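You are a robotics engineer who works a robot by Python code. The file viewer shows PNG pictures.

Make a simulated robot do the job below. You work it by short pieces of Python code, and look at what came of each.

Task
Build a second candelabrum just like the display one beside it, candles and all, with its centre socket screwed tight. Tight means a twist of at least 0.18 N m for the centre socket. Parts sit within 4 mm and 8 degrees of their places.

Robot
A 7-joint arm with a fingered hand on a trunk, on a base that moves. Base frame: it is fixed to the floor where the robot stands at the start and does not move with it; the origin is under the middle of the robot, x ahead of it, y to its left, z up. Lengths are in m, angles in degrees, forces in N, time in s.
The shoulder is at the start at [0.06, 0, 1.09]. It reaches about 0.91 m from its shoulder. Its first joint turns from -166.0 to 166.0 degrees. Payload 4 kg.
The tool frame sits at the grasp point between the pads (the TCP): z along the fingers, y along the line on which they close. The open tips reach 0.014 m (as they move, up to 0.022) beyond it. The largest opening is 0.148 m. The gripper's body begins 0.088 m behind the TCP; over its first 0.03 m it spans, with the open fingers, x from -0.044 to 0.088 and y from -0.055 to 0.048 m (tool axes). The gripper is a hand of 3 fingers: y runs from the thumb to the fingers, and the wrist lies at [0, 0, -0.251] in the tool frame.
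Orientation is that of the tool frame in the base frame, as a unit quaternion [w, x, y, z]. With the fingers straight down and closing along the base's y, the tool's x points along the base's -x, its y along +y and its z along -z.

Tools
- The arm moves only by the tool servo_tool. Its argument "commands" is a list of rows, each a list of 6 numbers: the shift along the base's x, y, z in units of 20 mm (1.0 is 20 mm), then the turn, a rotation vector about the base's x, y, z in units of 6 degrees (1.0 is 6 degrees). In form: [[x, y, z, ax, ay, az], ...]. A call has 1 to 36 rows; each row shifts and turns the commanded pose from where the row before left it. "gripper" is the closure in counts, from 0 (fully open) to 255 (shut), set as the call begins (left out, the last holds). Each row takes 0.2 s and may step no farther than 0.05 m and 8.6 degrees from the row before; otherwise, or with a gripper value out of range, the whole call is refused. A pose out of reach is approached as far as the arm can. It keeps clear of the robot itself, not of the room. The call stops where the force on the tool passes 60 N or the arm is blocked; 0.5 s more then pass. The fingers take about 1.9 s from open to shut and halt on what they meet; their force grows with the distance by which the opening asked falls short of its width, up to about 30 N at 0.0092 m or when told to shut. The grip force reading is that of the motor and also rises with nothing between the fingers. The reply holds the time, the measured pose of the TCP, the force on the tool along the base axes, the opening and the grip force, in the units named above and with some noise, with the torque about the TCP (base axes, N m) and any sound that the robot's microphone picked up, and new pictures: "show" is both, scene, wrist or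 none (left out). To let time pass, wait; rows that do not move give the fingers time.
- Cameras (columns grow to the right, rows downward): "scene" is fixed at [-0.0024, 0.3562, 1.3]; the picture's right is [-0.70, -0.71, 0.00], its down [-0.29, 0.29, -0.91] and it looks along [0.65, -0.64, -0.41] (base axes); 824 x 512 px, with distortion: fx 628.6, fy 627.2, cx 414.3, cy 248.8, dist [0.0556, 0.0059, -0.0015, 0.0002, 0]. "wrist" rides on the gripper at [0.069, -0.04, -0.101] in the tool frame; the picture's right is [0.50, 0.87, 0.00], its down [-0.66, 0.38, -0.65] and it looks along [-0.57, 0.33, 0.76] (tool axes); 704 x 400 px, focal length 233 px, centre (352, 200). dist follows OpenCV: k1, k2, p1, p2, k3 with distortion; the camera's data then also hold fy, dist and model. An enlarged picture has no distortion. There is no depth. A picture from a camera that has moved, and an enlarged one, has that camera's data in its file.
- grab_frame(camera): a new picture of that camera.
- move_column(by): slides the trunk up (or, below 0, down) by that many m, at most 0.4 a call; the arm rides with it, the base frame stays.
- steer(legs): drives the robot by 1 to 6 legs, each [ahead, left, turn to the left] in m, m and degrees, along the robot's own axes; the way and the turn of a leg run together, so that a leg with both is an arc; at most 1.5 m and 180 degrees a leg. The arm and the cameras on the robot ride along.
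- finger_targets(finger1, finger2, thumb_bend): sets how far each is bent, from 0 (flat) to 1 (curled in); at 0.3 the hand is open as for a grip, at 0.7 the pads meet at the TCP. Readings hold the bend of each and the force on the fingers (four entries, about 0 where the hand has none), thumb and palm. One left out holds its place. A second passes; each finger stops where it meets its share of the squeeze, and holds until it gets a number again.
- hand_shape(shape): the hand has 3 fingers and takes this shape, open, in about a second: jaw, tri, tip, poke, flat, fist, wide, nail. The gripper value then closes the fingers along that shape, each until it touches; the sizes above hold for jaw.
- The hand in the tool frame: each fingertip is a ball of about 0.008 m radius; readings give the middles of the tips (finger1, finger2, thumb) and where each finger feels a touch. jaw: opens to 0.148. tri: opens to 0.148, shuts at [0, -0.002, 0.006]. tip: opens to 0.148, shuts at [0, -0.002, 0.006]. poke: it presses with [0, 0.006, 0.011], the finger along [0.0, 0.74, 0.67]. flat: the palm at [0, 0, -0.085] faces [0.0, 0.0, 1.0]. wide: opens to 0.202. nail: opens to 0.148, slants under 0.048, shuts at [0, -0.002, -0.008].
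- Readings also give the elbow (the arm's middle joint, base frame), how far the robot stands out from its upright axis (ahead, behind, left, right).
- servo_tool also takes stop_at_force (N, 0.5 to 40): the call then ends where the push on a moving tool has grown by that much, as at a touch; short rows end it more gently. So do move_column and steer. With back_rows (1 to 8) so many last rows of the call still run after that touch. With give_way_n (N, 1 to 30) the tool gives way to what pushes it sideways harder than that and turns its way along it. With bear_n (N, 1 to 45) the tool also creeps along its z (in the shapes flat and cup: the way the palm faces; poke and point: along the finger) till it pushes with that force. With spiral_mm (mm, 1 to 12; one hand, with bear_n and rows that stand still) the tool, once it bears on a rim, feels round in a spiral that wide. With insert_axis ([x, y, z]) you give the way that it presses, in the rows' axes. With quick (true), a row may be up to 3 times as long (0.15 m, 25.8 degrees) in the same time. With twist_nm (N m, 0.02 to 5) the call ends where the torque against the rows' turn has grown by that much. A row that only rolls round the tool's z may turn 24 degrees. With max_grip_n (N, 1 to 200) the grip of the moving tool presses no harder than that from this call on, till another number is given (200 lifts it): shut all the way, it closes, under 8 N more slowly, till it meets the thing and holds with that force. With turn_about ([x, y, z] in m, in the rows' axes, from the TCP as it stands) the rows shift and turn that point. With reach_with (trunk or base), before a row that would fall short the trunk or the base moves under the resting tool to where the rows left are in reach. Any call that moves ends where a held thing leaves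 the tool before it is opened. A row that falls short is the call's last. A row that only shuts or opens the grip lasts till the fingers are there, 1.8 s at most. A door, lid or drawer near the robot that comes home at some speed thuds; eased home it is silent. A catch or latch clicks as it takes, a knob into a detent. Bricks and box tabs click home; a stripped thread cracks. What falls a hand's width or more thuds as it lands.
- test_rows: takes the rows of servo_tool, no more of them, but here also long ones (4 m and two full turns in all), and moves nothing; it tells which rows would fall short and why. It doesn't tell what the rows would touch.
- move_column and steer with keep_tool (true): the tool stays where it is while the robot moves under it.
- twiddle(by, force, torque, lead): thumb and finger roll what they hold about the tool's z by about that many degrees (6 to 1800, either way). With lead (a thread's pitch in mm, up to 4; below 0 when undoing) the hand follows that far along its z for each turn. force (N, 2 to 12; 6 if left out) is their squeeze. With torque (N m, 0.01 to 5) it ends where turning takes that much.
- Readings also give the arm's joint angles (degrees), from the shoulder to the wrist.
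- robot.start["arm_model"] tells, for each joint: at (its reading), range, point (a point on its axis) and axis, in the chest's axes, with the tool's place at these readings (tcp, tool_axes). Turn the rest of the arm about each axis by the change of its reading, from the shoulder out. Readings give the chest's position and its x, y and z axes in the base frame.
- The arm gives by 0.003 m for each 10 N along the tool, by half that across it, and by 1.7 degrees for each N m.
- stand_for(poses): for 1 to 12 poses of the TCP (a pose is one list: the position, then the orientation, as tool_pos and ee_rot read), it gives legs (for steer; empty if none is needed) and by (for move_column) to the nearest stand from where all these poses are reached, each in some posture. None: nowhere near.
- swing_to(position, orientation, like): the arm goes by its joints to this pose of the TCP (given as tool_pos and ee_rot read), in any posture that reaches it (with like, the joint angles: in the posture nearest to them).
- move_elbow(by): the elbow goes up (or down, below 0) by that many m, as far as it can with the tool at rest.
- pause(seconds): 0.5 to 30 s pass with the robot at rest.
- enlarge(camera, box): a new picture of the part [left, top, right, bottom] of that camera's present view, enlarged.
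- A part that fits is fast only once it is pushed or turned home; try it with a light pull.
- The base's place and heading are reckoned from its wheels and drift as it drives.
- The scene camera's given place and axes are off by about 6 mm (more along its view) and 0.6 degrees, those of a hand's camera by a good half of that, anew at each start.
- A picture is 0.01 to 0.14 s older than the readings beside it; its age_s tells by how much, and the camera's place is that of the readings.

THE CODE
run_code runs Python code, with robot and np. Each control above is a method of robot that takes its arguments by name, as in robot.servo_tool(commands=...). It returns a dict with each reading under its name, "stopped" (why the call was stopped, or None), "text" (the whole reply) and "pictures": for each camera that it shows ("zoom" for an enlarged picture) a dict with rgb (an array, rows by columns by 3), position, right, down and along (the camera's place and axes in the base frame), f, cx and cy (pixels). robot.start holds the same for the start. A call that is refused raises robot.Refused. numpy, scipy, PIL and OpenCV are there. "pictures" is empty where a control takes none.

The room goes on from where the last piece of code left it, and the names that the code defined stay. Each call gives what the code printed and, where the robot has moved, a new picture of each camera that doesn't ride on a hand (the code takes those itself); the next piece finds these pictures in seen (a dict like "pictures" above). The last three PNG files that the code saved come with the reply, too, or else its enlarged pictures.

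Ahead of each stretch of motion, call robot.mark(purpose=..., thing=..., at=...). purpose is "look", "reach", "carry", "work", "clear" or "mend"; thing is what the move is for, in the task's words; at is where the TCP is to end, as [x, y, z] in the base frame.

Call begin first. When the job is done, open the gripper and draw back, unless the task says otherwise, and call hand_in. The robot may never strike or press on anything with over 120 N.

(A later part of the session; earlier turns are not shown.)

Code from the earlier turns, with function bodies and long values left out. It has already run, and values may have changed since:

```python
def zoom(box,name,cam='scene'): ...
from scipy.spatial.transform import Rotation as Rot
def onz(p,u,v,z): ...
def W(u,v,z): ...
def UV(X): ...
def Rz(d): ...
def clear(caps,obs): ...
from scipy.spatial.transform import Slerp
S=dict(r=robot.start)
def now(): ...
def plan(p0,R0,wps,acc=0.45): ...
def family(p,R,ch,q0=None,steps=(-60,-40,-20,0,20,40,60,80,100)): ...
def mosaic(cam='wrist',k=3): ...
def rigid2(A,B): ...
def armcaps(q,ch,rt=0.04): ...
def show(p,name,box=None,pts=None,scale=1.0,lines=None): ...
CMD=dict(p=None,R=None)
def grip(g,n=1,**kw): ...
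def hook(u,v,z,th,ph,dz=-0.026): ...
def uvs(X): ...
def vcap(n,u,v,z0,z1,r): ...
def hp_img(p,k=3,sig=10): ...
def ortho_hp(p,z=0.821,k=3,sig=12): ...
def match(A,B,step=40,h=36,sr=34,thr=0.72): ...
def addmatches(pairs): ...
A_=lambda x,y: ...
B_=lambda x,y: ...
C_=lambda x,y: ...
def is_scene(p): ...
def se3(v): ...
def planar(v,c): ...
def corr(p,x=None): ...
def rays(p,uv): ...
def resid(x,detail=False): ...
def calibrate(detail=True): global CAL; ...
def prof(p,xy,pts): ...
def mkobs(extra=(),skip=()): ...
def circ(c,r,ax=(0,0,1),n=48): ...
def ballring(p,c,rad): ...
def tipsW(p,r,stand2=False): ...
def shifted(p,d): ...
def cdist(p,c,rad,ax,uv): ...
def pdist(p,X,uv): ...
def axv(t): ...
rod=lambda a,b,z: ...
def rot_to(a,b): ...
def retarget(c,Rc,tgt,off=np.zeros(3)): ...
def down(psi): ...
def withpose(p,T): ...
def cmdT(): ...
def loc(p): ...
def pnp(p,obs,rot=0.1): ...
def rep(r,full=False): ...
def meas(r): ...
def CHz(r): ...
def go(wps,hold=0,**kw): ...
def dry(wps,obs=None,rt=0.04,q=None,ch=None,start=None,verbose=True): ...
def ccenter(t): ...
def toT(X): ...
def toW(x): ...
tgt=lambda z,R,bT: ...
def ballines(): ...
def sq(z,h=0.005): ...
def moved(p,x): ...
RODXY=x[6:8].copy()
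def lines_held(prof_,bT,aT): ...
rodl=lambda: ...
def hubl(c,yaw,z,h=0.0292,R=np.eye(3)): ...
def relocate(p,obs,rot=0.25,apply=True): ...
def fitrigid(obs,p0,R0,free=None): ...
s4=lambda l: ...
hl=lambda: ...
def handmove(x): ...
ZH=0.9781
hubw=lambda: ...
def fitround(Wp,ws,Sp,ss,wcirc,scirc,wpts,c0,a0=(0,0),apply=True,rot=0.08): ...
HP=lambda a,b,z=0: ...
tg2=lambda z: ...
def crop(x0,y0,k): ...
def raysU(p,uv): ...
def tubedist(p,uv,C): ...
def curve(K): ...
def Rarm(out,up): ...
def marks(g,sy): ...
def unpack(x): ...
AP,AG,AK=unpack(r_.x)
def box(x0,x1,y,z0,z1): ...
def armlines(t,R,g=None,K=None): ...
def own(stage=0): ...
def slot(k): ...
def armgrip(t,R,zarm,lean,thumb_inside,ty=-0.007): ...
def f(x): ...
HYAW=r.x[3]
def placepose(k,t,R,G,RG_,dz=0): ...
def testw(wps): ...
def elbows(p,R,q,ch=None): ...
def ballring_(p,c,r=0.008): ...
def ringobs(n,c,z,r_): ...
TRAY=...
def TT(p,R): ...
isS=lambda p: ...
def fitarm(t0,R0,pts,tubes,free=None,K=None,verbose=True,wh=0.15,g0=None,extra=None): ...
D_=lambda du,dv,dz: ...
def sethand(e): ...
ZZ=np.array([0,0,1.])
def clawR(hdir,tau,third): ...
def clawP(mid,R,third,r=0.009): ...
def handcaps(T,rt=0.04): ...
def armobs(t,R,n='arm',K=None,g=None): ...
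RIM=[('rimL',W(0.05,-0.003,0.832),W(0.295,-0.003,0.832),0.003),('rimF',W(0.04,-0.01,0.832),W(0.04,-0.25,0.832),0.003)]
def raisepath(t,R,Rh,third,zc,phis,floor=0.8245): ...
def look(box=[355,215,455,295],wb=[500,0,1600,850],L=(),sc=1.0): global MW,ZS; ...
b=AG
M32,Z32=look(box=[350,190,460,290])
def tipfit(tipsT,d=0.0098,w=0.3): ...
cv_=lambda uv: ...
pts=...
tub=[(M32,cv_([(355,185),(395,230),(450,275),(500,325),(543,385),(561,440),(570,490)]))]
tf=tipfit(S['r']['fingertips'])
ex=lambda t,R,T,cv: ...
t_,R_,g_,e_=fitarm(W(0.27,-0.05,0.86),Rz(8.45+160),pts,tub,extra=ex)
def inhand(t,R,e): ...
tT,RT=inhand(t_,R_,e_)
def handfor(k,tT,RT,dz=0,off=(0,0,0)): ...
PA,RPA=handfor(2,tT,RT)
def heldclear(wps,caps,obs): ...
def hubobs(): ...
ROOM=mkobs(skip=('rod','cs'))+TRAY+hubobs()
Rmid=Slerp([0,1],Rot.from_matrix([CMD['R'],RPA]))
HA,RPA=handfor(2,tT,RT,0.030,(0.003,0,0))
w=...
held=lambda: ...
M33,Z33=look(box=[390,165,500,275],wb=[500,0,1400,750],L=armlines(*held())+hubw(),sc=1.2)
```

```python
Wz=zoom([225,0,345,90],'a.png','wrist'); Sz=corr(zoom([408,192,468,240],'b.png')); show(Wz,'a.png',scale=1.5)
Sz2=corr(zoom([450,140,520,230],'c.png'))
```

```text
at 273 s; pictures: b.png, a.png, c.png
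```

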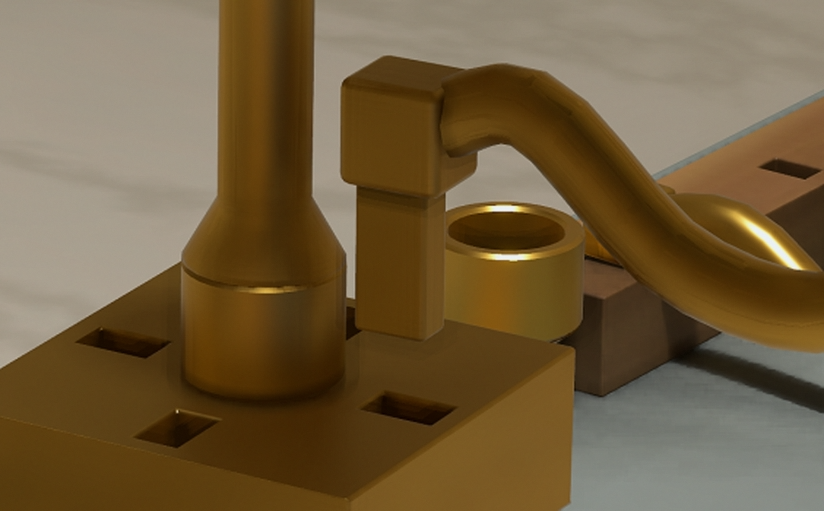

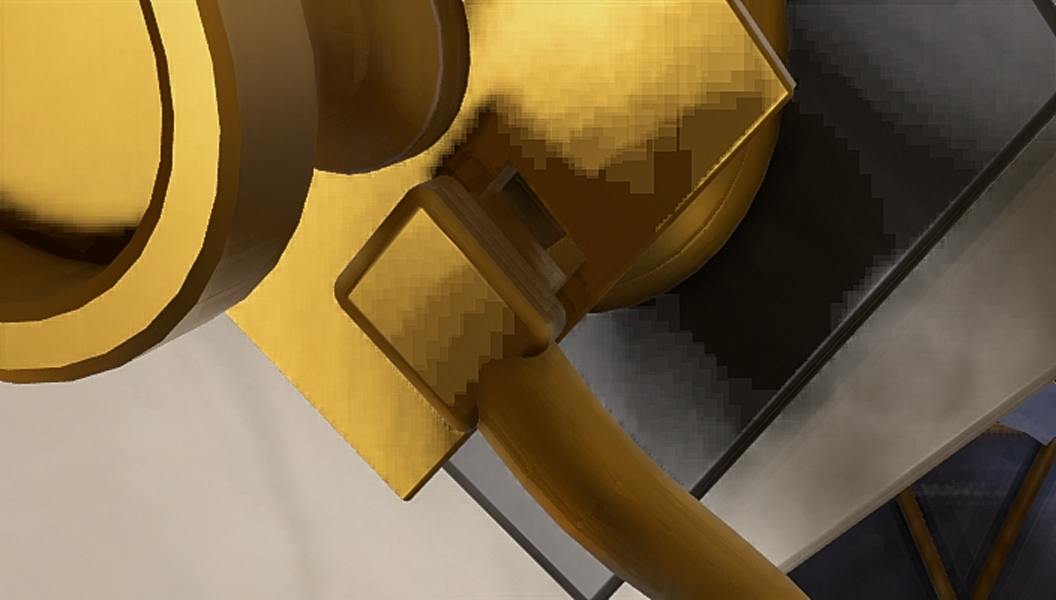

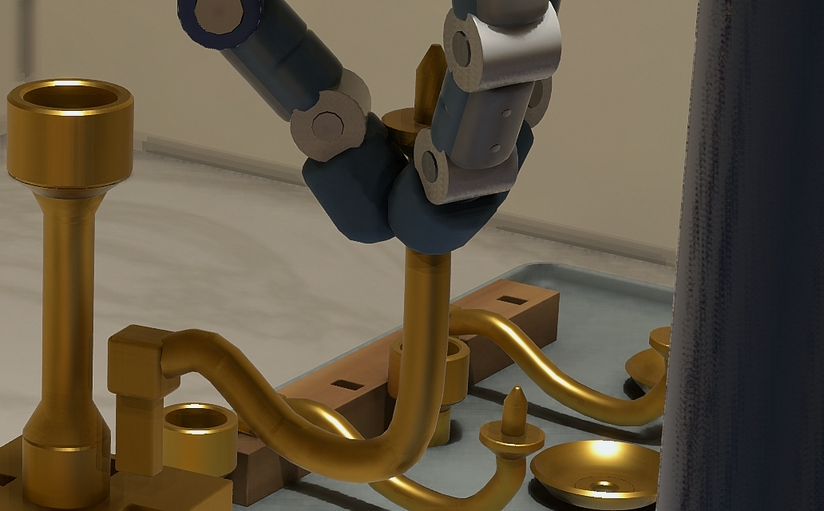

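```python
G_=lambda sx,sy,k:(lambda g:{'t':(sx*g[0],sy*g[1],g[2]),'b':(sx*g[0],sy*g[1],0),'p':(sx*g[3],sy*g[4],-g[5])}[k])
s=1.5
pts=[(Sz,G_(-1,-1,'t'),(340,81)),(Sz,G_(1,-1,'t'),(436,95)),(Sz,G_(-1,1,'t'),(384,53)),(Sz,G_(-1,-1,'b'),(340,182)),(Sz,G_(1,-1,'b'),(432,200)),(Sz,G_(1,1,'b'),(478,173)),(Sz,G_(-1,-1,'p'),(355,328)),(Sz,G_(1,-1,'p'),(424,342)),(Sz,G_(1,1,'p'),(445,328)),
     (Wz,G_(-1,1,'t'),np.array((416,185))/s),(Wz,G_(-1,-1,'t'),np.array((331,293))/s),(Wz,G_(1,-1,'t'),np.array((466,437))/s),(Wz,G_(1,1,'t'),np.array((554,338))/s),
     (Sz2,(0.071,0,0.0864),(435,44)),(M33,(0.071,0,0.0864),np.array((717,759))/1.2+[500,0])]
tub=[(Sz2,[(427,270),(426,350),(422,410),(400,452),(350,462),(300,437),(260,402),(220,358)]),(M33,np.array([(425,225),(475,285),(540,340),(610,410),(660,480),(680,560)])/1.2+[500,0])]
h=0.02925
hw=[(HP(-h,h),(406,500)),(HP(-h,-h),(793,92)),(HP(-0.0152,-0.00375),(514,167)),(HP(-0.0262,-0.00375),(586,257))]
tf=tipfit(S['r']['fingertips'])
ex=lambda t,R,T,cv:np.r_[tf(t,R,T),np.concatenate([pdist(cv(Wz),X,np.array(uv)/s) for X,uv in hw])]
t_,R_,g_,e_=fitarm(*held(),pts,tub,extra=ex,free=[0,1,2,3,4,5],wh=0.08)
tT,RT=inhand(t_,R_,e_)
def relslot(k,t,R):
    ts,Rs=slot(k); print('peg end in slot frame mm',(Rs.T@(t+R@[0,0,-AG[5]]-ts)*1000).round(1),'root',(Rs.T@(t-ts)*1000).round(1),'turn deg',np.degrees(Rot.from_matrix(Rs.T@R).as_rotvec()).round(1))
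relslot(2,t_,R_)
print('slot corners from scene',[(Rz(-HYAW)@(onz(Sz,*uv,ZH)-HP(0,0))*1000).round(1).tolist() for uv in [(363,409),(386,392),(457,407),(429,426),(574,346),(348,500)]])
show(withpose(Wz,handmove(e_)),'a.png',lines=armlines(t_,R_,g_)+hubw(),scale=1.5); show(Sz,'b.png',lines=armlines(t_,R_,g_)+hubw()); show(Sz2,'c.png',lines=armlines(t_,R_,g_))
```

```text
arm [0.0769 0.1155 1.01  ] axes(uv)
 [[-0.993  0.104  0.049]
 [-0.105 -0.994 -0.023]
 [ 0.047 -0.028  0.999]] 
 hand err [3.1 1.6 2.3] [0.37 0.12 0.04] g [ 6.6  5.5 12.6  4.4  3.5 20.  71.  86.4  4.8 69.9 11.1] 
 res [-0.3 -0.1 -0.4 -0.  -0.2  0.5 -0.2 -0.4  0.2 -0.7 -0.1 -0.4  1.1  0.3  0.2 -0.   1.  -0.3  0.3  0.1 -0.3 -0.1 -0.7  0.2 -0.4  0.5 -0.1  0.4  0.2 -0.5  0.2
  0.1  0.4  0.4  0.7  0.7  0.6  0.3  0.2  0.3  0.4  0.1  0.4  0.1 -0.1  0.   0.6 -0.2  0.6  0.4  0.5 -0.4 -1.3  0.7  0.3]
in tool t [ 0.0269 -0.0642  0.0612] axes
 [[-0.373  0.922  0.1  ]
 [ 0.928  0.372  0.033]
 [-0.007  0.105 -0.994]] tilt in hand 6.0 tilt world 3.1 tips in arm [[0.0721, 0.0095, 0.0562], [0.0739, -0.0094, 0.0549], [0.0644, -0.0097, 0.0535]]
peg end in slot frame mm [ 1.8 -3.  10.9] root [ 0.8 -2.4 31.9] turn deg [-1.6 -2.7  0.5]
slot corners from scene [[-16.5, 3.6, 0.0], [-16.2, -2.8, 0.0], [-26.1, -3.3, 0.0], [-26.2, 3.9, 0.0], [-28.7, -29.2, 0.0], [-29.5, 29.5, 0.0]]
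at 273 s; pictures: a.png, b.png, c.png
```

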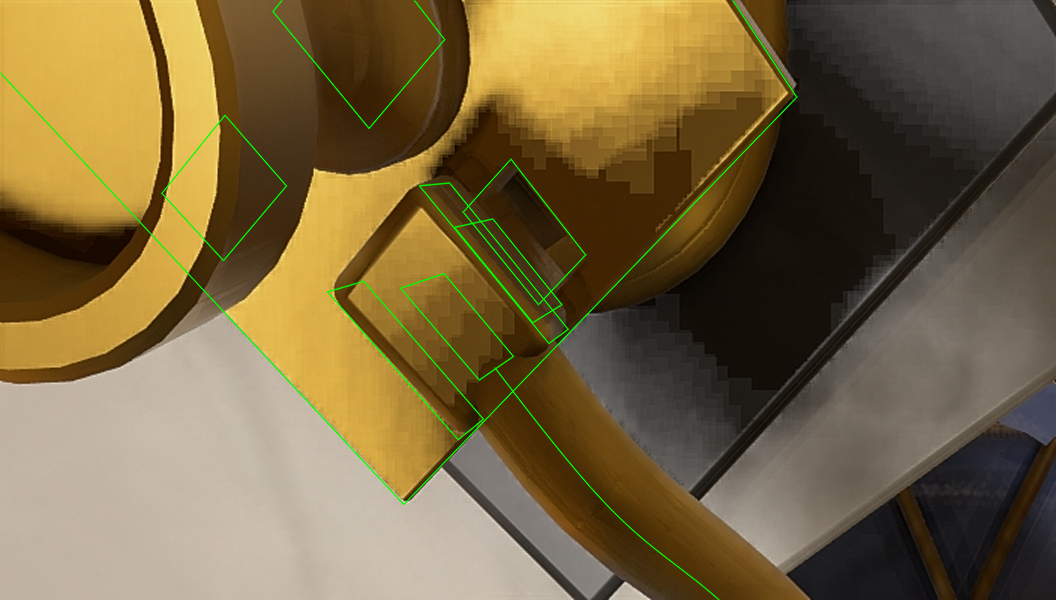

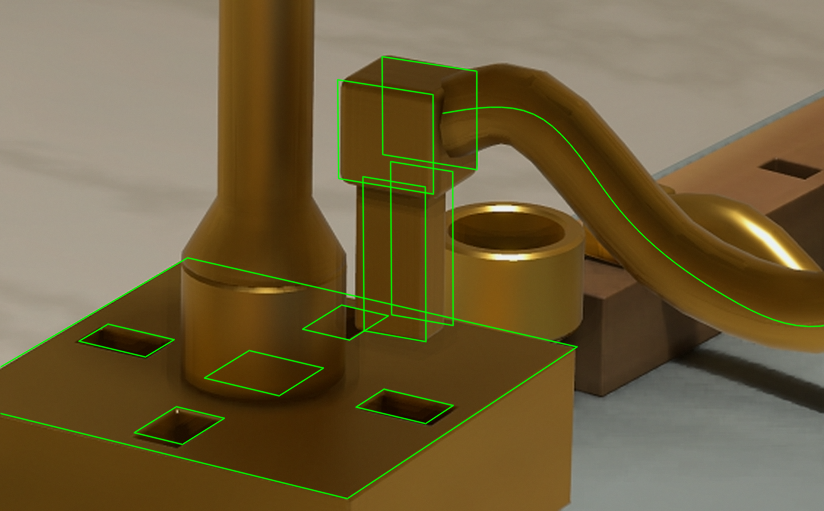

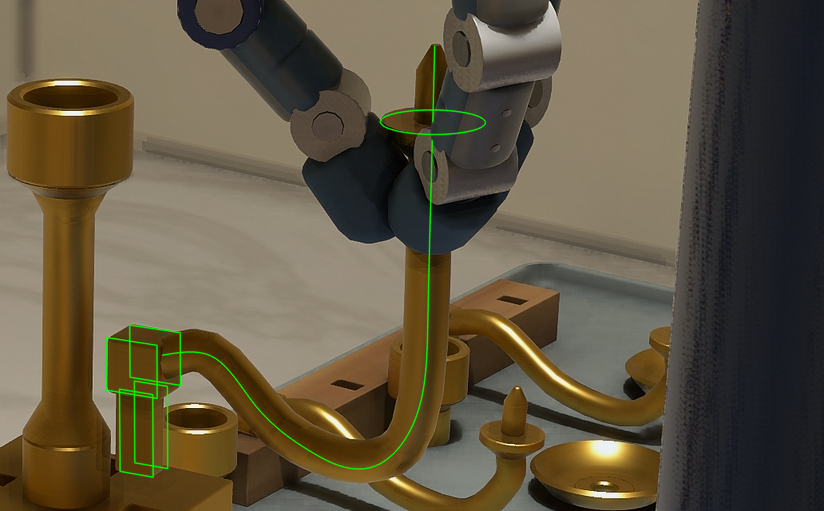

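```python
AG=np.r_[AG[:11],0.0012]; AG[[0,1,2,3,4,5]]=[0.0068,0.0058,0.013,0.005,0.003,0.020]
AG[6]=0.0715; AK[:,0]+=0.0005
G_=lambda sx,sy,k:(lambda g:{'t':(sx*g[0]+g[11],sy*g[1],g[2]),'b':(sx*g[0]+g[11],sy*g[1],0),'p':(sx*g[3],sy*g[4],-g[5])}[k])
def armlines(t,R,g=None,K=None):
    g=AG if g is None else g; K=AK if K is None else K
    L=[curve(K)]+box(-g[0]+g[11],g[0]+g[11],g[1],0,g[2])+box(-g[3],g[3],g[4],-g[5],0)+[circ([g[6],0,g[9]],g[10]),np.array([(g[6],0,g[9]),(g[6],0,g[7])])]
    return [l@R.T+t for l in L]
TIP=lambda g:(g[6],0,g[7])
pts=[(Sz,G_(-1,-1,'t'),(340,81)),(Sz,G_(1,-1,'t'),(436,95)),(Sz,G_(-1,1,'t'),(384,53)),(Sz,G_(-1,-1,'b'),(340,182)),(Sz,G_(1,-1,'b'),(432,200)),(Sz,G_(1,1,'b'),(478,173)),(Sz,G_(-1,-1,'p'),(355,328)),(Sz,G_(1,-1,'p'),(423,342)),(Sz,G_(1,1,'p'),(445,328)),
     (Wz,G_(-1,1,'t'),np.array((416,185))/s),(Wz,G_(-1,-1,'t'),np.array((331,293))/s),(Wz,G_(1,-1,'t'),np.array((466,437))/s),(Wz,G_(1,1,'t'),np.array((554,338))/s),
     (Sz2,TIP,(435,44)),(M33,TIP,np.array((717,759))/1.2+[500,0])]
hw=[(HP(-h,h),(406,500)),(HP(-h,-h),(793,92)),(HP(-0.0159,-0.0035),(514,167)),(HP(-0.0262,-0.0035),(586,257))]
ex=lambda t,R,T,cv:np.r_[tf(t,R,T),np.concatenate([pdist(cv(Wz),X,np.array(uv)/s) for X,uv in hw])]
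t_,R_,g_,e_=fitarm(t_,R_,pts,tub,extra=ex,free=[0,1,2,3,4,5,6,7,11],wh=0.08)
def slot(k):  # k: 0 back, 1 left, 2 front, 3 right
    R=Rz(HYAW+90*k); return np.r_[RODXY,ZH]+R[:,0]*0.0211,R
tT,RT=inhand(t_,R_,e_); relslot(2,t_,R_)
show(withpose(Wz,handmove(e_)),'a.png',lines=armlines(t_,R_,g_)+hubw(),scale=1.5); show(Sz,'b.png',lines=armlines(t_,R_,g_)+hubw()); show(Sz2,'c.png',lines=armlines(t_,R_,g_))
```

```text
arm [0.0776 0.1157 1.0099] axes(uv)
 [[-0.993  0.109  0.047]
 [-0.11  -0.994 -0.01 ]
 [ 0.045 -0.016  0.999]] 
 hand err [2.6 2.  2.9] [ 0.09 -0.06  0.03] g [ 6.6  5.6 12.8  4.6  3.1 20.1 72.3 87.2  4.8 69.9 11.1  1.1] 
 res [-0.1 -0.1 -0.2  0.  -0.1  0.3  0.  -0.2  0.4 -0.5  0.1 -0.4  0.5  0.2  0.2 -0.1  0.4 -0.2  0.3  0.1 -0.2  0.  -0.6  0.2 -0.4  0.4  0.1 -0.1  0.1 -0.2  0.
  0.   0.5  0.5  0.7  0.8  0.7  0.5  0.3  0.5  0.6  0.4  0.3  0.2 -0.   0.1  0.5 -0.3  0.3  0.3  0.3 -0.1 -0.7  0.4  0.2]
in tool t [ 0.0273 -0.0652  0.062 ] axes
 [[-0.369  0.925  0.093]
 [ 0.93   0.367  0.03 ]
 [-0.007  0.098 -0.995]] tilt in hand 5.6 tilt world 2.8 tips in arm [[0.0733, 0.0096, 0.0569], [0.075, -0.0094, 0.0557], [0.0655, -0.0096, 0.0543]]
peg end in slot frame mm [ 0.6 -2.9 11.9] root [-0.3 -2.6 31.8] turn deg [-0.9 -2.6  0.8]
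at 273 s; pictures: a.png, b.png, c.png
```

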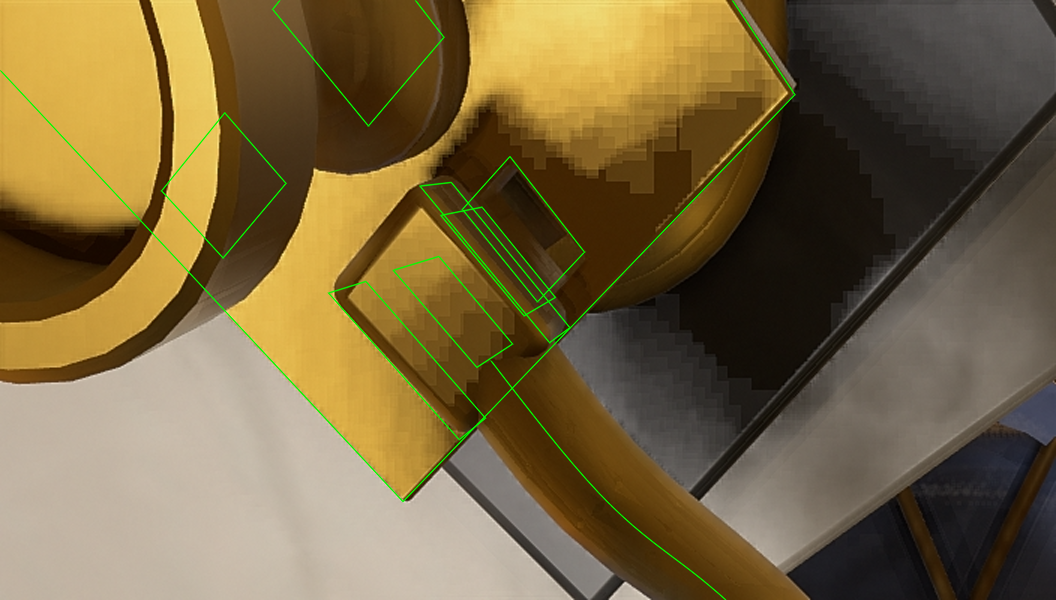

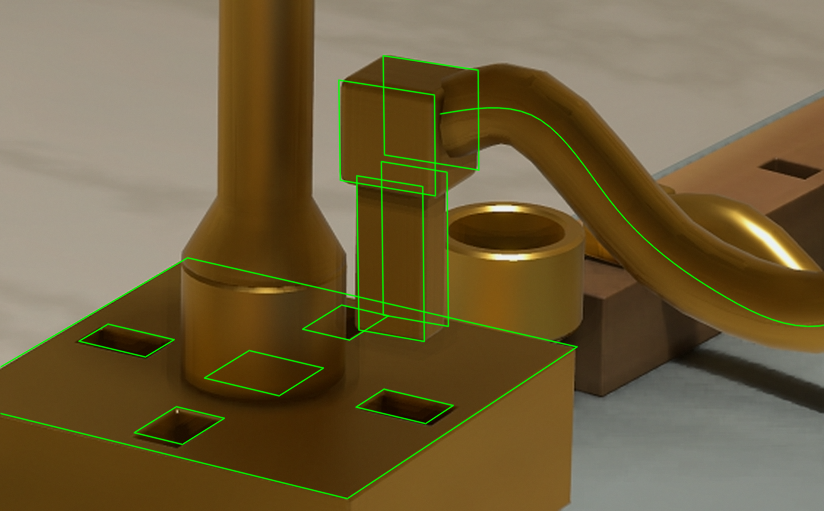

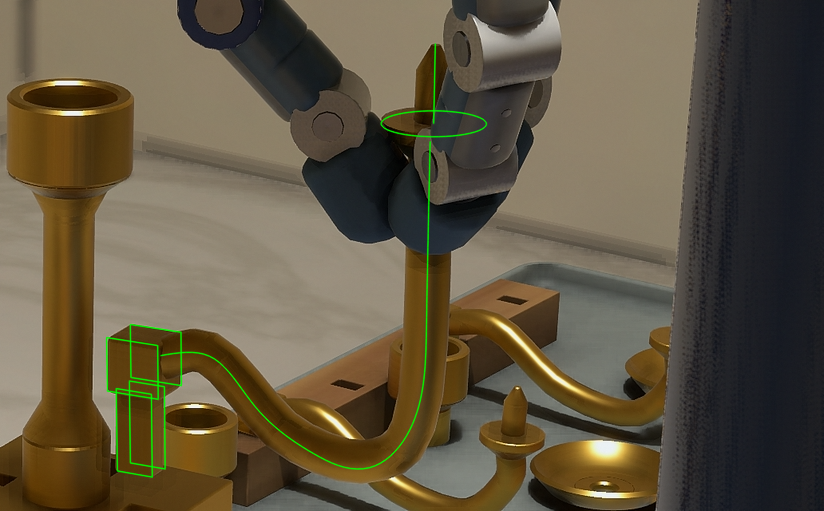

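```python
AG=g_.copy(); AK[-3:,0]+=0.0008; AK[-4,0]+=0.0004; sethand(e_)
H2,R2_=handfor(2,tT,RT,AG[5]+0.0012,(0.0002,0,0))
r=go([(H2+[0,0,0.004],R2_,0.03,0.002),(H2,R2_,0.015)],hold=1)
Wz=zoom([225,0,345,90],'a.png','wrist'); Sz=corr(zoom([408,196,468,244],'b.png'))
show(loc(Wz),'a.png',lines=armlines(*held())+hubw(),scale=1.5); show(Sz,'c.png',lines=armlines(*held())+hubw())
```

```text
t 275.2 stop  | uv [0.0038 0.1106 1.0585] F [-0.5, -0.8, 0.1] T [0.01, 0.02, 0.03] gap 0.0026 grip 11.1 ff [13.2, 8.5, 9.9, 0.0] 
  q [85.0, 55.2, 126.5, 135.9, 134.1, -88.4, 5.3] tips [[0.014, 0.0095, 0.0046], [-0.0039, 0.0027, 0.0051], [-0.0007, -0.0063, 0.0065]] touch [[0.0101, 0.0062, 0.0047], [0.0007, 0.002, 0.0052], [0.0024, -0.0022, 0.0038]]
  cmd-meas mm [2.1 3.9 3.2] deg [0.42 0.57 0.04]
at 275 s; pictures: scene, b.png, a.png, c.png
```

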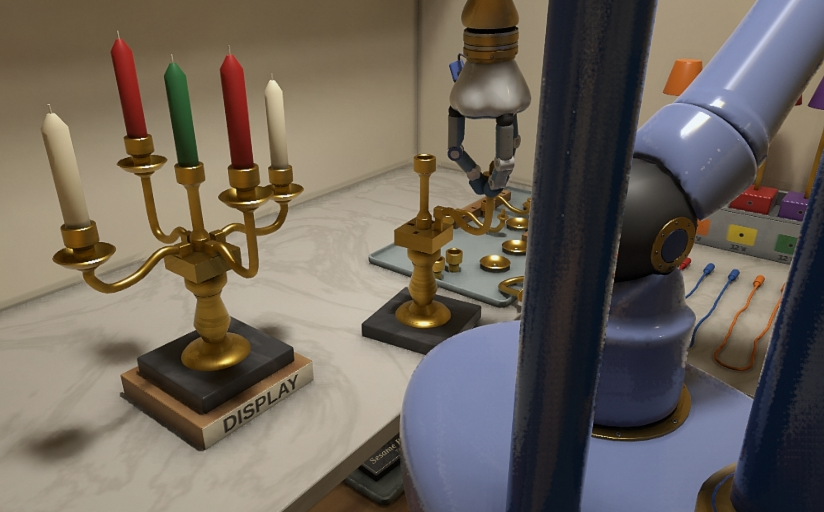

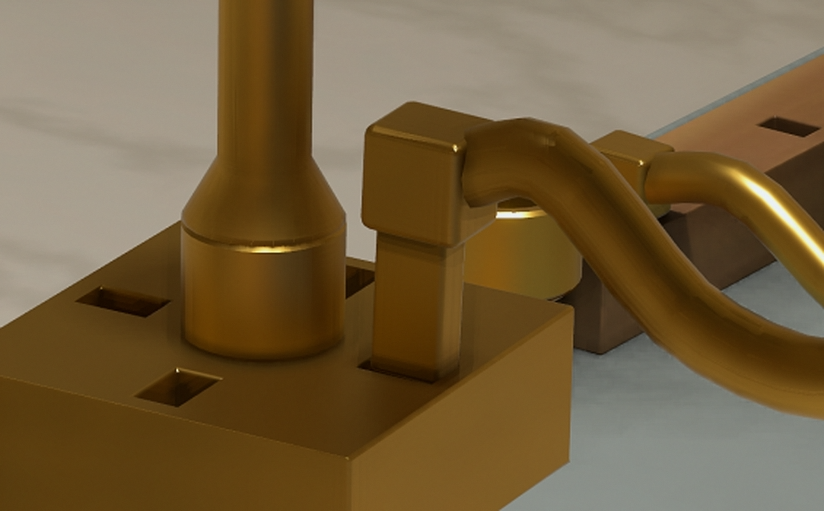

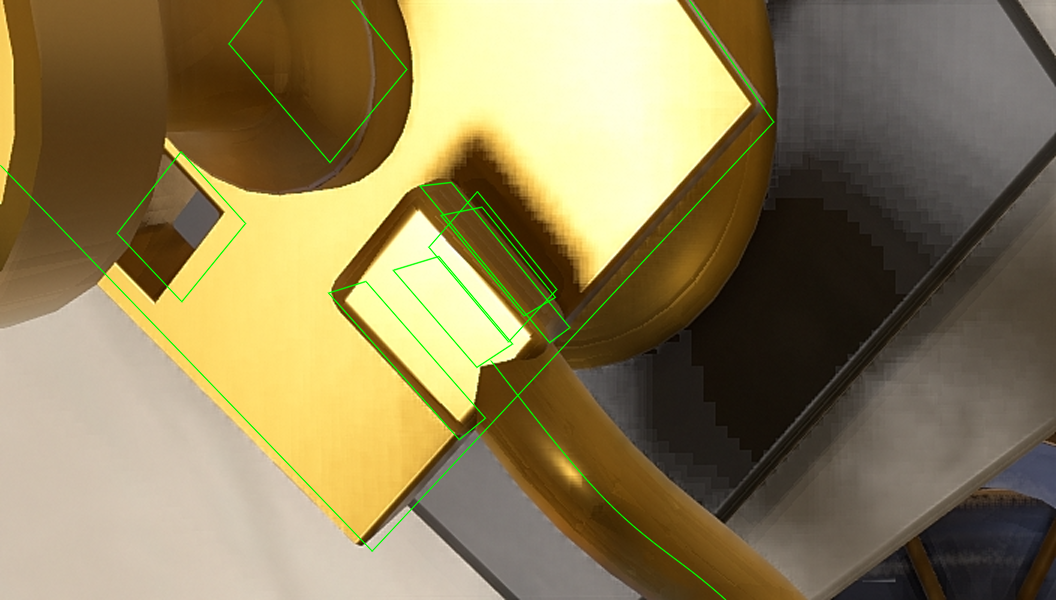

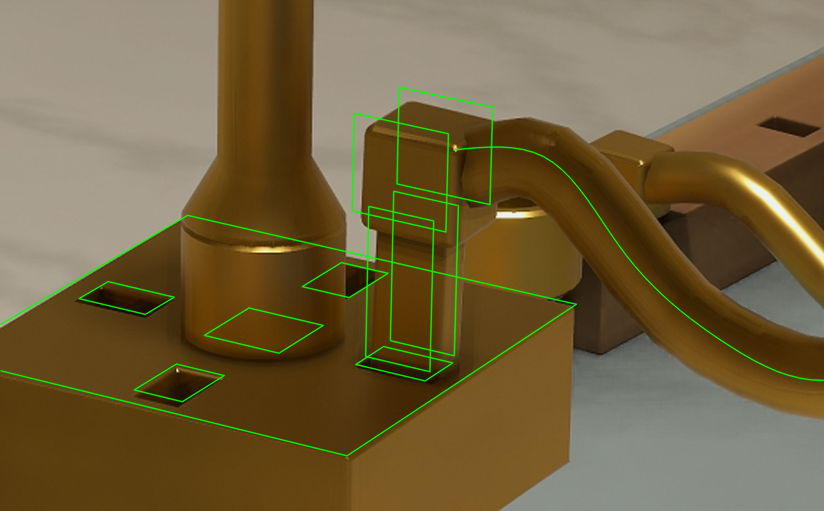

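```python
pts=[(Sz,G_(-1,-1,'t'),(363,127)),(Sz,G_(1,-1,'t'),(457,148)),(Sz,G_(-1,1,'t'),(409,99)),(Sz,G_(-1,-1,'b'),(360,226)),(Sz,G_(1,-1,'b'),(451,250)),(Sz,G_(1,1,'b'),(497,218)),(Sz,G_(-1,-1,'p'),(372,369)),(Sz,G_(1,-1,'p'),(437,383)),(Sz,G_(1,1,'p'),(460,367)),
     (Wz,G_(-1,1,'t'),np.array((414,186))/s),(Wz,G_(-1,-1,'t'),np.array((330,291))/s),(Wz,G_(1,-1,'t'),np.array((463,437))/s),(Wz,G_(1,1,'t'),np.array((552,338))/s)]
hw=[(HP(-h,h),(360,546)),(HP(-h,-h),(759,107)),(HP(-0.0036,0.016),(224,213)),(HP(-0.0036,0.0262),(157,302))]
tipT0=tT+RT@np.array(TIP(AG)); midT0=tT+RT@[AG[6],0,0.055]
ex=lambda t,R,T,cv:np.r_[(T[:3,:3].T@(t+R@[AG[6],0,0.055]-T[:3,3])-midT0),np.concatenate([pdist(cv(Wz),X,np.array(uv)/s) for X,uv in hw])]
t_,R_,g_,e_=fitarm(*held(),pts,[],extra=ex,wh=0.08)
tT,RT=inhand(t_,R_,e_); relslot(2,t_,R_)
```

```text
arm [0.0763 0.1127 0.9978] axes(uv)
 [[-0.995  0.096 -0.01 ]
 [-0.096 -0.995  0.008]
 [-0.009  0.009  1.   ]] 
 hand err [-1.3  0.  -2.2] [-0.07  0.01 -0.19] g [ 6.6  5.6 12.8  4.6  3.1 20.1 72.3 87.2  4.8 69.9 11.1  1.1] 
 res [-0.1  0.  -0.   0.1 -0.2  0.2  0.  -0.2  0.3 -0.4  0.1  0.   0.1 -0.   0.   0.2  0.2  0.2  0.3 -0.3 -0.3 -0.  -0.4  0.  -0.3  0.1 -0.   0.2  0.1 -0.2  0.
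  0.4 -0.   0.   0.4  0.2 -0.3]
in tool t [ 0.0277 -0.0654  0.0614] axes
 [[-0.367  0.927  0.082]
 [ 0.93   0.365  0.036]
 [ 0.003  0.089 -0.996]] tilt in hand 5.1 tilt world 0.7 tips in arm [[0.0745, 0.0096, 0.0581], [0.0747, -0.0095, 0.0559], [0.0652, -0.0097, 0.0544]]
peg end in slot frame mm [ 1.   0.4 -0.5] root [ 1.2  0.3 19.7] turn deg [ 0.5  0.5 -0. ]
at 275 s; pictures: none, as the robot has not moved
```

```python
sethand(e_); ts,Rs=slot(2); R=CMD['R']
p1=CMD['p']+Rs@[-0.0011,-0.0004,0]
robot.mark(purpose='carry',thing='first high arm',at=[float(x) for x in p1-[0,0,0.0197]])
r=go([(p1,R,0.006,0.0003),(p1-[0,0,0.004],R,0.008)],stop_at_force=3)
Wz=zoom([225,0,345,90],'a.png','wrist'); Sz=corr(zoom([408,196,468,244],'b.png'))
show(loc(Wz),'a.png',lines=armlines(*held())+hubw(),scale=1.5); show(Sz,'c.png',lines=armlines(*held())+hubw())
```

```text
t 276.5 stop  | uv [0.0053 0.111  1.0543] F [0.4, -0.4, -0.2] T [-0.01, 0.0, 0.01] gap 0.0044 grip 11.0 ff [13.3, 8.9, 8.7, 0.0] 
  q [84.6, 55.1, 125.6, 136.4, 133.5, -87.6, 5.6] tips [[0.0144, 0.0084, 0.0047], [-0.0042, 0.0035, 0.004], [0.0007, -0.0064, 0.0049]] touch [[0.0098, 0.0049, 0.005], [0.0011, 0.0025, 0.0049], [0.0027, -0.0027, 0.0031]]
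  cmd-meas mm [0.1 3.4 1.7] deg [0.44 0.5  0.14]
at 277 s; pictures: scene, b.png, a.png, c.png
```

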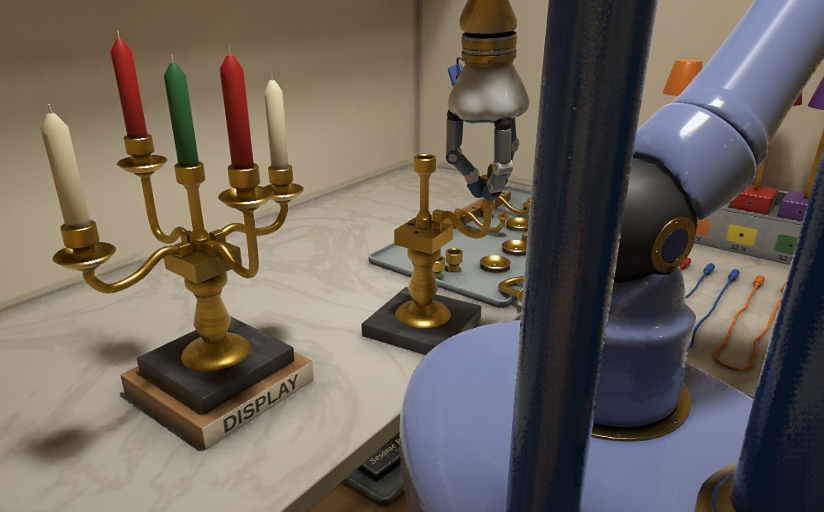

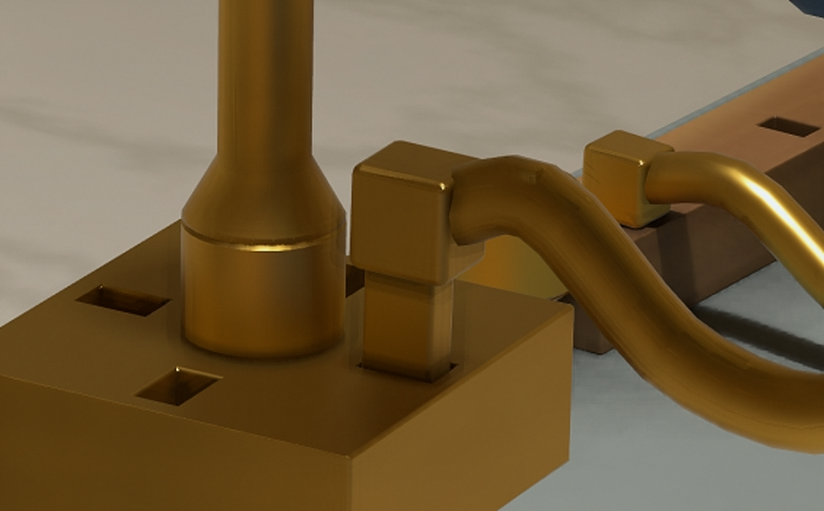

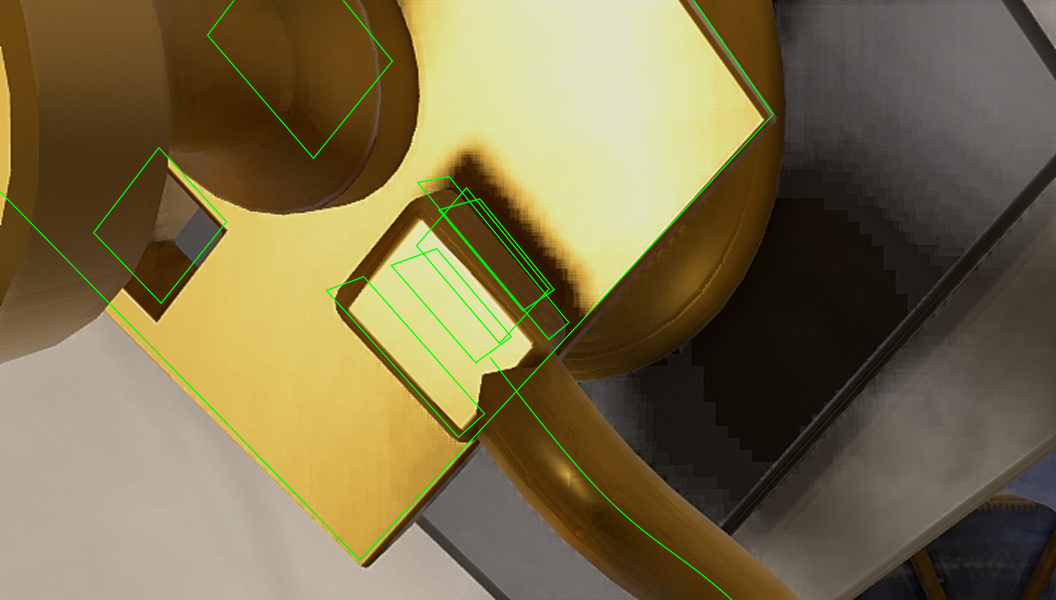

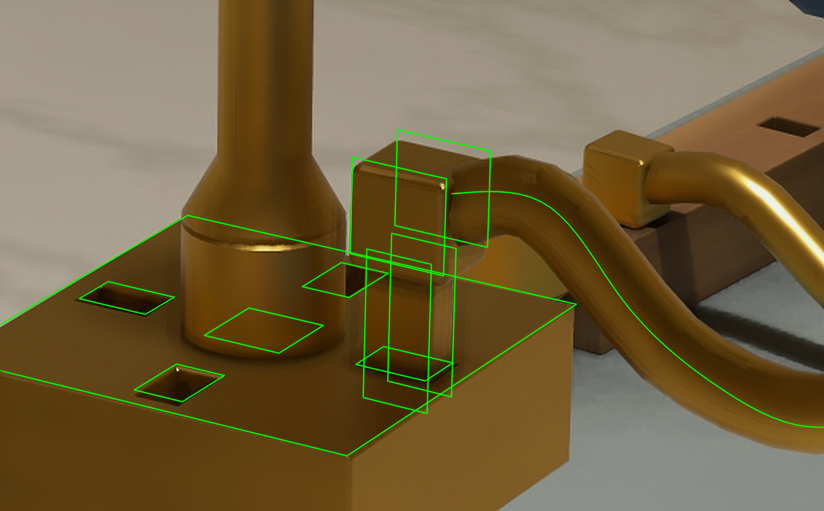

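```python
r=go([(CMD['p']+[0,0,-0.0155],R,0.015)],stop_at_force=3)
Sz=corr(zoom([408,196,468,244],'b.png')); Sz2=corr(zoom([405,150,525,250],'c.png'))
```

```text
t 278.0 stop stopped in row 5: the force on the tool changed by as much as was asked; the commanded pos | uv [0.0024 0.1101 1.0461] F [-0.1, 0.8, 0.2] T [0.01, 0.02, -0.02] gap 0.0037 grip 11.1 ff [13.2, 8.3, 8.5, 0.0] 
  q [84.8, 55.4, 124.9, 137.5, 132.8, -86.7, 5.9] tips [[0.0144, 0.0088, 0.0049], [-0.0039, 0.004, 0.0042], [-0.0005, -0.0056, 0.0063]] touch [[0.0102, 0.0058, 0.0048], [0.0012, 0.0035, 0.0047], [0.0022, -0.0025, 0.005]]
  stopped at [0.0056 0.1142 1.0464] short of the end by mm [ 0.   0.  -7.7]
at 278 s; pictures: scene, b.png, c.png
```

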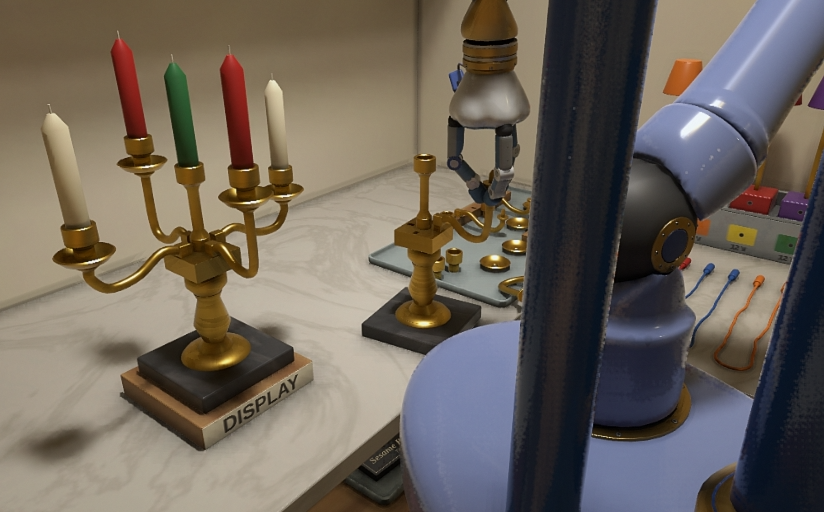

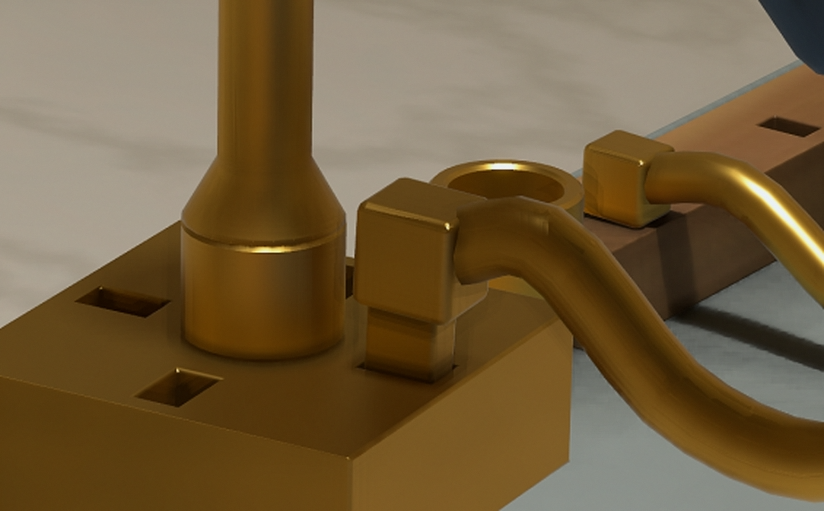

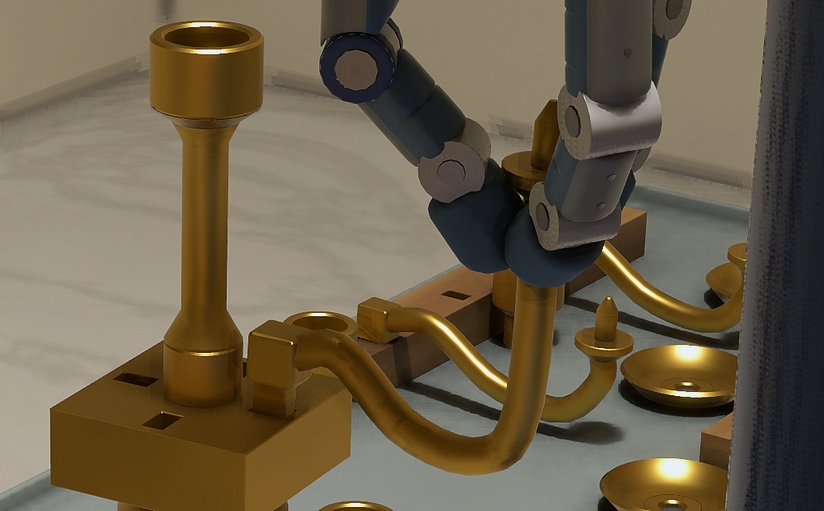

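```python
p1=CMD['p']+Rs@[-0.0028,0,-0.001]
r=go([(p1,R,0.008,0.0005),(p1+[0,0,-0.0075],R,0.012)],stop_at_force=4)
Sz=corr(zoom([408,196,468,244],'b.png')); Sz2=corr(zoom([405,150,525,250],'c.png'))
```

```text
t 279.8 stop stopped in row 5: the force on the tool changed by as much as was asked; the commanded pos | uv [0.0051 0.1091 1.0389] F [-1.1, 0.5, 0.8] T [-0.01, 0.04, 0.03] gap 0.0035 grip 10.6 ff [13.3, 8.4, 8.5, 0.1] 
  q [84.1, 55.2, 123.5, 138.0, 132.0, -85.6, 6.2] tips [[0.0144, 0.0088, 0.0049], [-0.0035, 0.0038, 0.0048], [-0.0005, -0.0056, 0.0063]] touch [[0.0101, 0.0064, 0.0044], [0.0015, 0.0031, 0.005], [0.0016, -0.0014, 0.0037]]
  stopped at [0.0084 0.1145 1.0397] short of the end by mm [ 0.   0.  -1.8]
at 280 s; pictures: scene, b.png, c.png
```

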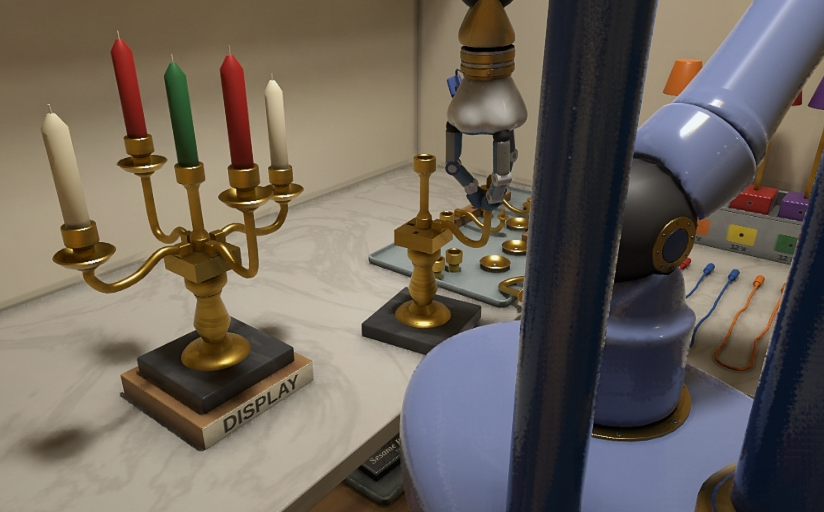

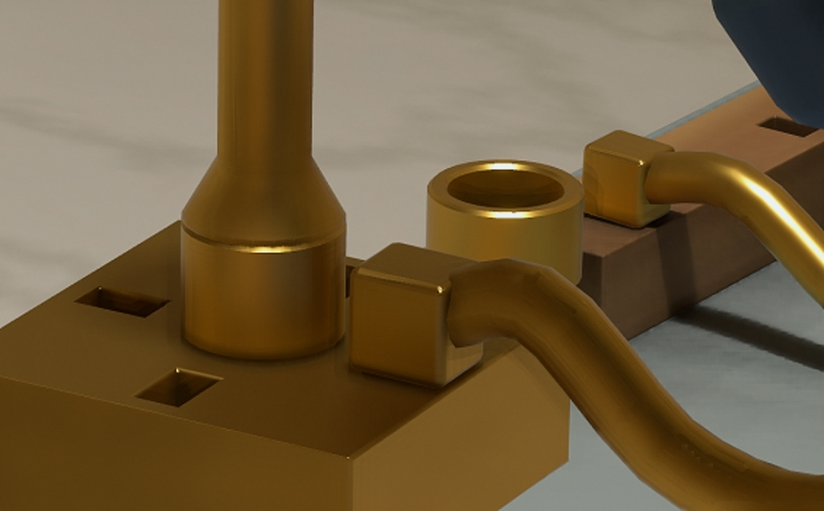

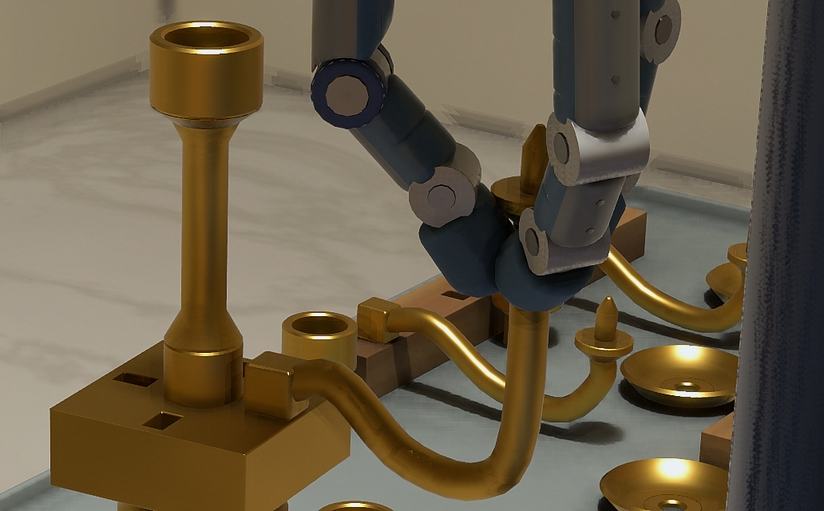

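```python
tB,RB_=AP['B']; tB=tB+RB_@[-0.0011,0,0]; AP['B']=(tB,RB_)
KP=dict(tip=(AG[6],0,AG[7]),collar=(AG[6],0,0.0699),claw=(AG[6],0,0.054),s30=(AG[6],0,0.03),bend=(0.06,0,-0.008),pegend=(0,0,-0.02),com=(0.045,0,0.018))
print([(n,UV(tB+RB_@m).round(3).tolist()) for n,m in KP.items()])
BUILT=armobs(*slot(2),n='A')
ROOM=mkobs(skip=('rod','cs'))+TRAY+hubobs()+BUILT
third=2; RhB=clawR(RB_[:,2],18,third); cB=tB+RB_@[AG[6],0,0.054]
nB=ZZ-RB_[:,2]*RB_[2,2]; nB/=np.linalg.norm(nB)
GB=clawP(cB-nB*0.0115,RhB,third); preB=GB+[0,0,0.025]
up=CMD['p']+[0,0,0.047]; sl=Slerp([0,1],Rot.from_matrix([CMD['R'],RhB]))
w1=[(up,CMD['R'],0.12,0.008),(W(0.012,0.02,1.085),sl(0.3).as_matrix(),0.22,0.04),(preB,RhB,0.22)]
q=dry(w1,obs=ROOM,rt=0.03)
q=dry([(GB,RhB,0.02)],obs=ROOM+RIM+armobs(tB,RB_),rt=(0.021,0.021,0.052),q=q,start=(preB,RhB))
rp=raisepath(tB,RB_,RhB,third,0.055,[35,52,70]); print([UV(x).round(3) for x in [GB]+rp])
q=dry([(x,RhB,0.05,0.01) for x in rp],obs=ROOM+RIM,rt=(0.01,0.01,0.052),q=q,start=(GB,RhB))
ts,Rs=slot(0); PB=ts+Rs@[AG[6],0,0.061]; RPB=clawR(Rs[:,1],0,third); print('psi',np.degrees(np.arctan2(RPB[1,0],RPB[0,0]))-8.45,np.degrees(np.arctan2(RhB[1,0],RhB[0,0]))-8.45,UV(PB))
w3=[(rp[-1]+[0,0,0.06],clawR(RB_[:,2],0,third),0.1,0.03),(W(0.2,0.02,1.07),RPB,0.2,0.05),(PB+[0,0,0.035],RPB,0.15,0.01),(PB,RPB,0.03)]
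q=dry(w3,obs=ROOM,rt=0.011,q=q,start=(rp[-1],RhB))
```

```text
[('tip', [-0.01, -0.007, 0.854]), ('collar', [0.005, -0.015, 0.849]), ('claw', [0.018, -0.022, 0.845]), ('s30', [0.039, -0.032, 0.838]), ('bend', [0.066, -0.06, 0.83]), ('pegend', [0.051, -0.119, 0.836]), ('com', [0.038, -0.062, 0.839])]
rows 12 ikerr 0.0000 clear 0.004 ('f1', 'Acollar') q_end [ 95.  68.  85. 145.  84. -57.  53.] elbow [-0.351 -0.046  1.216] margin [ 66.  50.  18.   2.  28.  23. 119.] maxstep 10.0
 test: every row is in reach
rows 7 ikerr 0.0000 clear 0.0006 ('f1', 'armcollar') q_end [ 93.  70.  80. 145.  78. -57.  55.] elbow [-0.345 -0.056  1.2  ] margin [ 69.  48.  63.   2.  81.  58. 117.] maxstep 1.0
[array([ 0.018, -0.021,  0.841]), array([ 0.023, -0.024,  0.865]), array([ 0.034, -0.03 ,  0.882]), array([ 0.049, -0.038,  0.895])]
rows 7 ikerr 0.0000 clear 0.0108 ('f2', 'rimF') q_end [ 91.  66.  89. 138.  91. -59.  49.] elbow [-0.327 -0.052  1.227] margin [ 70.  49.  58.   2.  73.  56. 118.] maxstep 2.0
psi -174.50397889651654 -117.41242549369717 [0.1914 0.1241 1.0391]
rows 25 ikerr 0.0000 clear 0.036 ('f1p', 'ccup') q_end [ 47.  40.  85. 105. 138. -75. 106.] elbow [-0.115  0.03   1.345] margin [74. 53. 54. 11. 23. 32. 66.] maxstep 7.0
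at 280 s; pictures: scene
```

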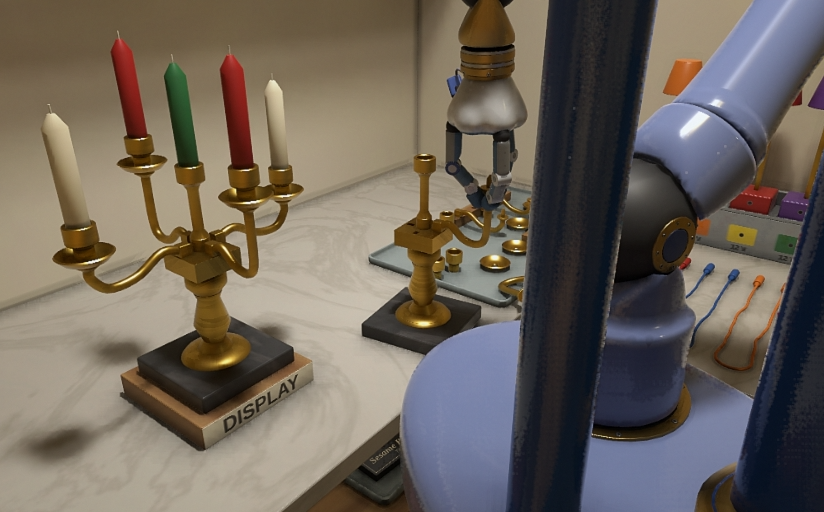

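```python
RhB=clawR(RB_[:,2],10,third); cB=tB+RB_@[AG[6],0,0.052]
GB=clawP(cB-nB*0.0115,RhB,third); preB=GB+nB*0.027
up=CMD['p']+CMD['R']@[0.0045,0.003,0]+[0,0,0.049]; sl=Slerp([0,1],Rot.from_matrix([CMD['R'],RhB]))
w1=[(up,CMD['R'],0.12,0.008),(W(0.016,0.02,1.085),sl(0.3).as_matrix(),0.22,0.04),(preB,RhB,0.22)]
q=dry(w1,obs=ROOM,rt=0.03)
robot.mark(purpose='clear',thing='first high arm',at=[float(x) for x in up])
grip(178,n=2)
robot.mark(purpose='reach',thing='second high arm',at=[float(x) for x in GB])
r=go(w1,max_grip_n=11)
r=rep(robot.finger_targets(finger1=0.635,finger2=0.635,thumb_bend=0.45))
M34,Z34=look(box=[440,240,560,330],L=armlines(tB,RB_))
```

```text
rows 12 ikerr 0.0000 clear 0.0053 ('f1', 'Acollar') q_end [ 88.  64.  83. 137.  96. -59.  47.] elbow [-0.309 -0.055  1.236] margin [ 71.  54.  18.  10.  28.  23. 125.] maxstep 8.0
 test: every row is in reach
t 281.4 stop  | uv [0.0071 0.1113 1.0394] F [-0.32, -0.02, 0.08] T [0.0, 0.02, 0.01] gap 0.0451 grip 0.1 ff [0.0, 0.0, 0.1, 0.0] 
  q [84.0, 55.1, 123.5, 138.0, 132.0, -85.5, 6.4] tips [[0.0285, 0.0159, 0.0064], [-0.0264, 0.0155, 0.0059], [0.0002, -0.0298, 0.0065]] touch None
t 284.3 stop  | uv [ 0.0238 -0.0295  0.8653] F [-0.2, -0.5, 0.2] T [-0.04, 0.0, -0.01] gap 0.0451 grip 0.0 ff [0.0, 0.0, 0.0, 0.0] 
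  q [88.6, 65.5, 82.7, 136.8, 95.1, -60.1, 45.5] tips [[0.0265, 0.0154, 0.0057], [-0.0264, 0.0155, 0.0059], [0.0002, -0.0298, 0.0065]] touch None
  cmd-meas mm [2.3 3.7 1.5] deg [ 0.28 -0.15  0.57]
t 285.3 stop  | uv [ 0.0239 -0.0292  0.8654] F [-0.23, 0.03, 0.13] T [-0.02, 0.01, -0.01] gap 0.0517 grip 0.0 ff [0.0, 0.1, 0.0, 0.0] 
  q [88.6, 65.5, 82.7, 136.9, 95.0, -60.1, 45.5] tips [[0.0179, 0.0099, 0.0061], [-0.0185, 0.0104, 0.0058], [0.0007, -0.0536, 0.0053]] touch None
at 285 s; pictures: scene, m.png, z.png
```

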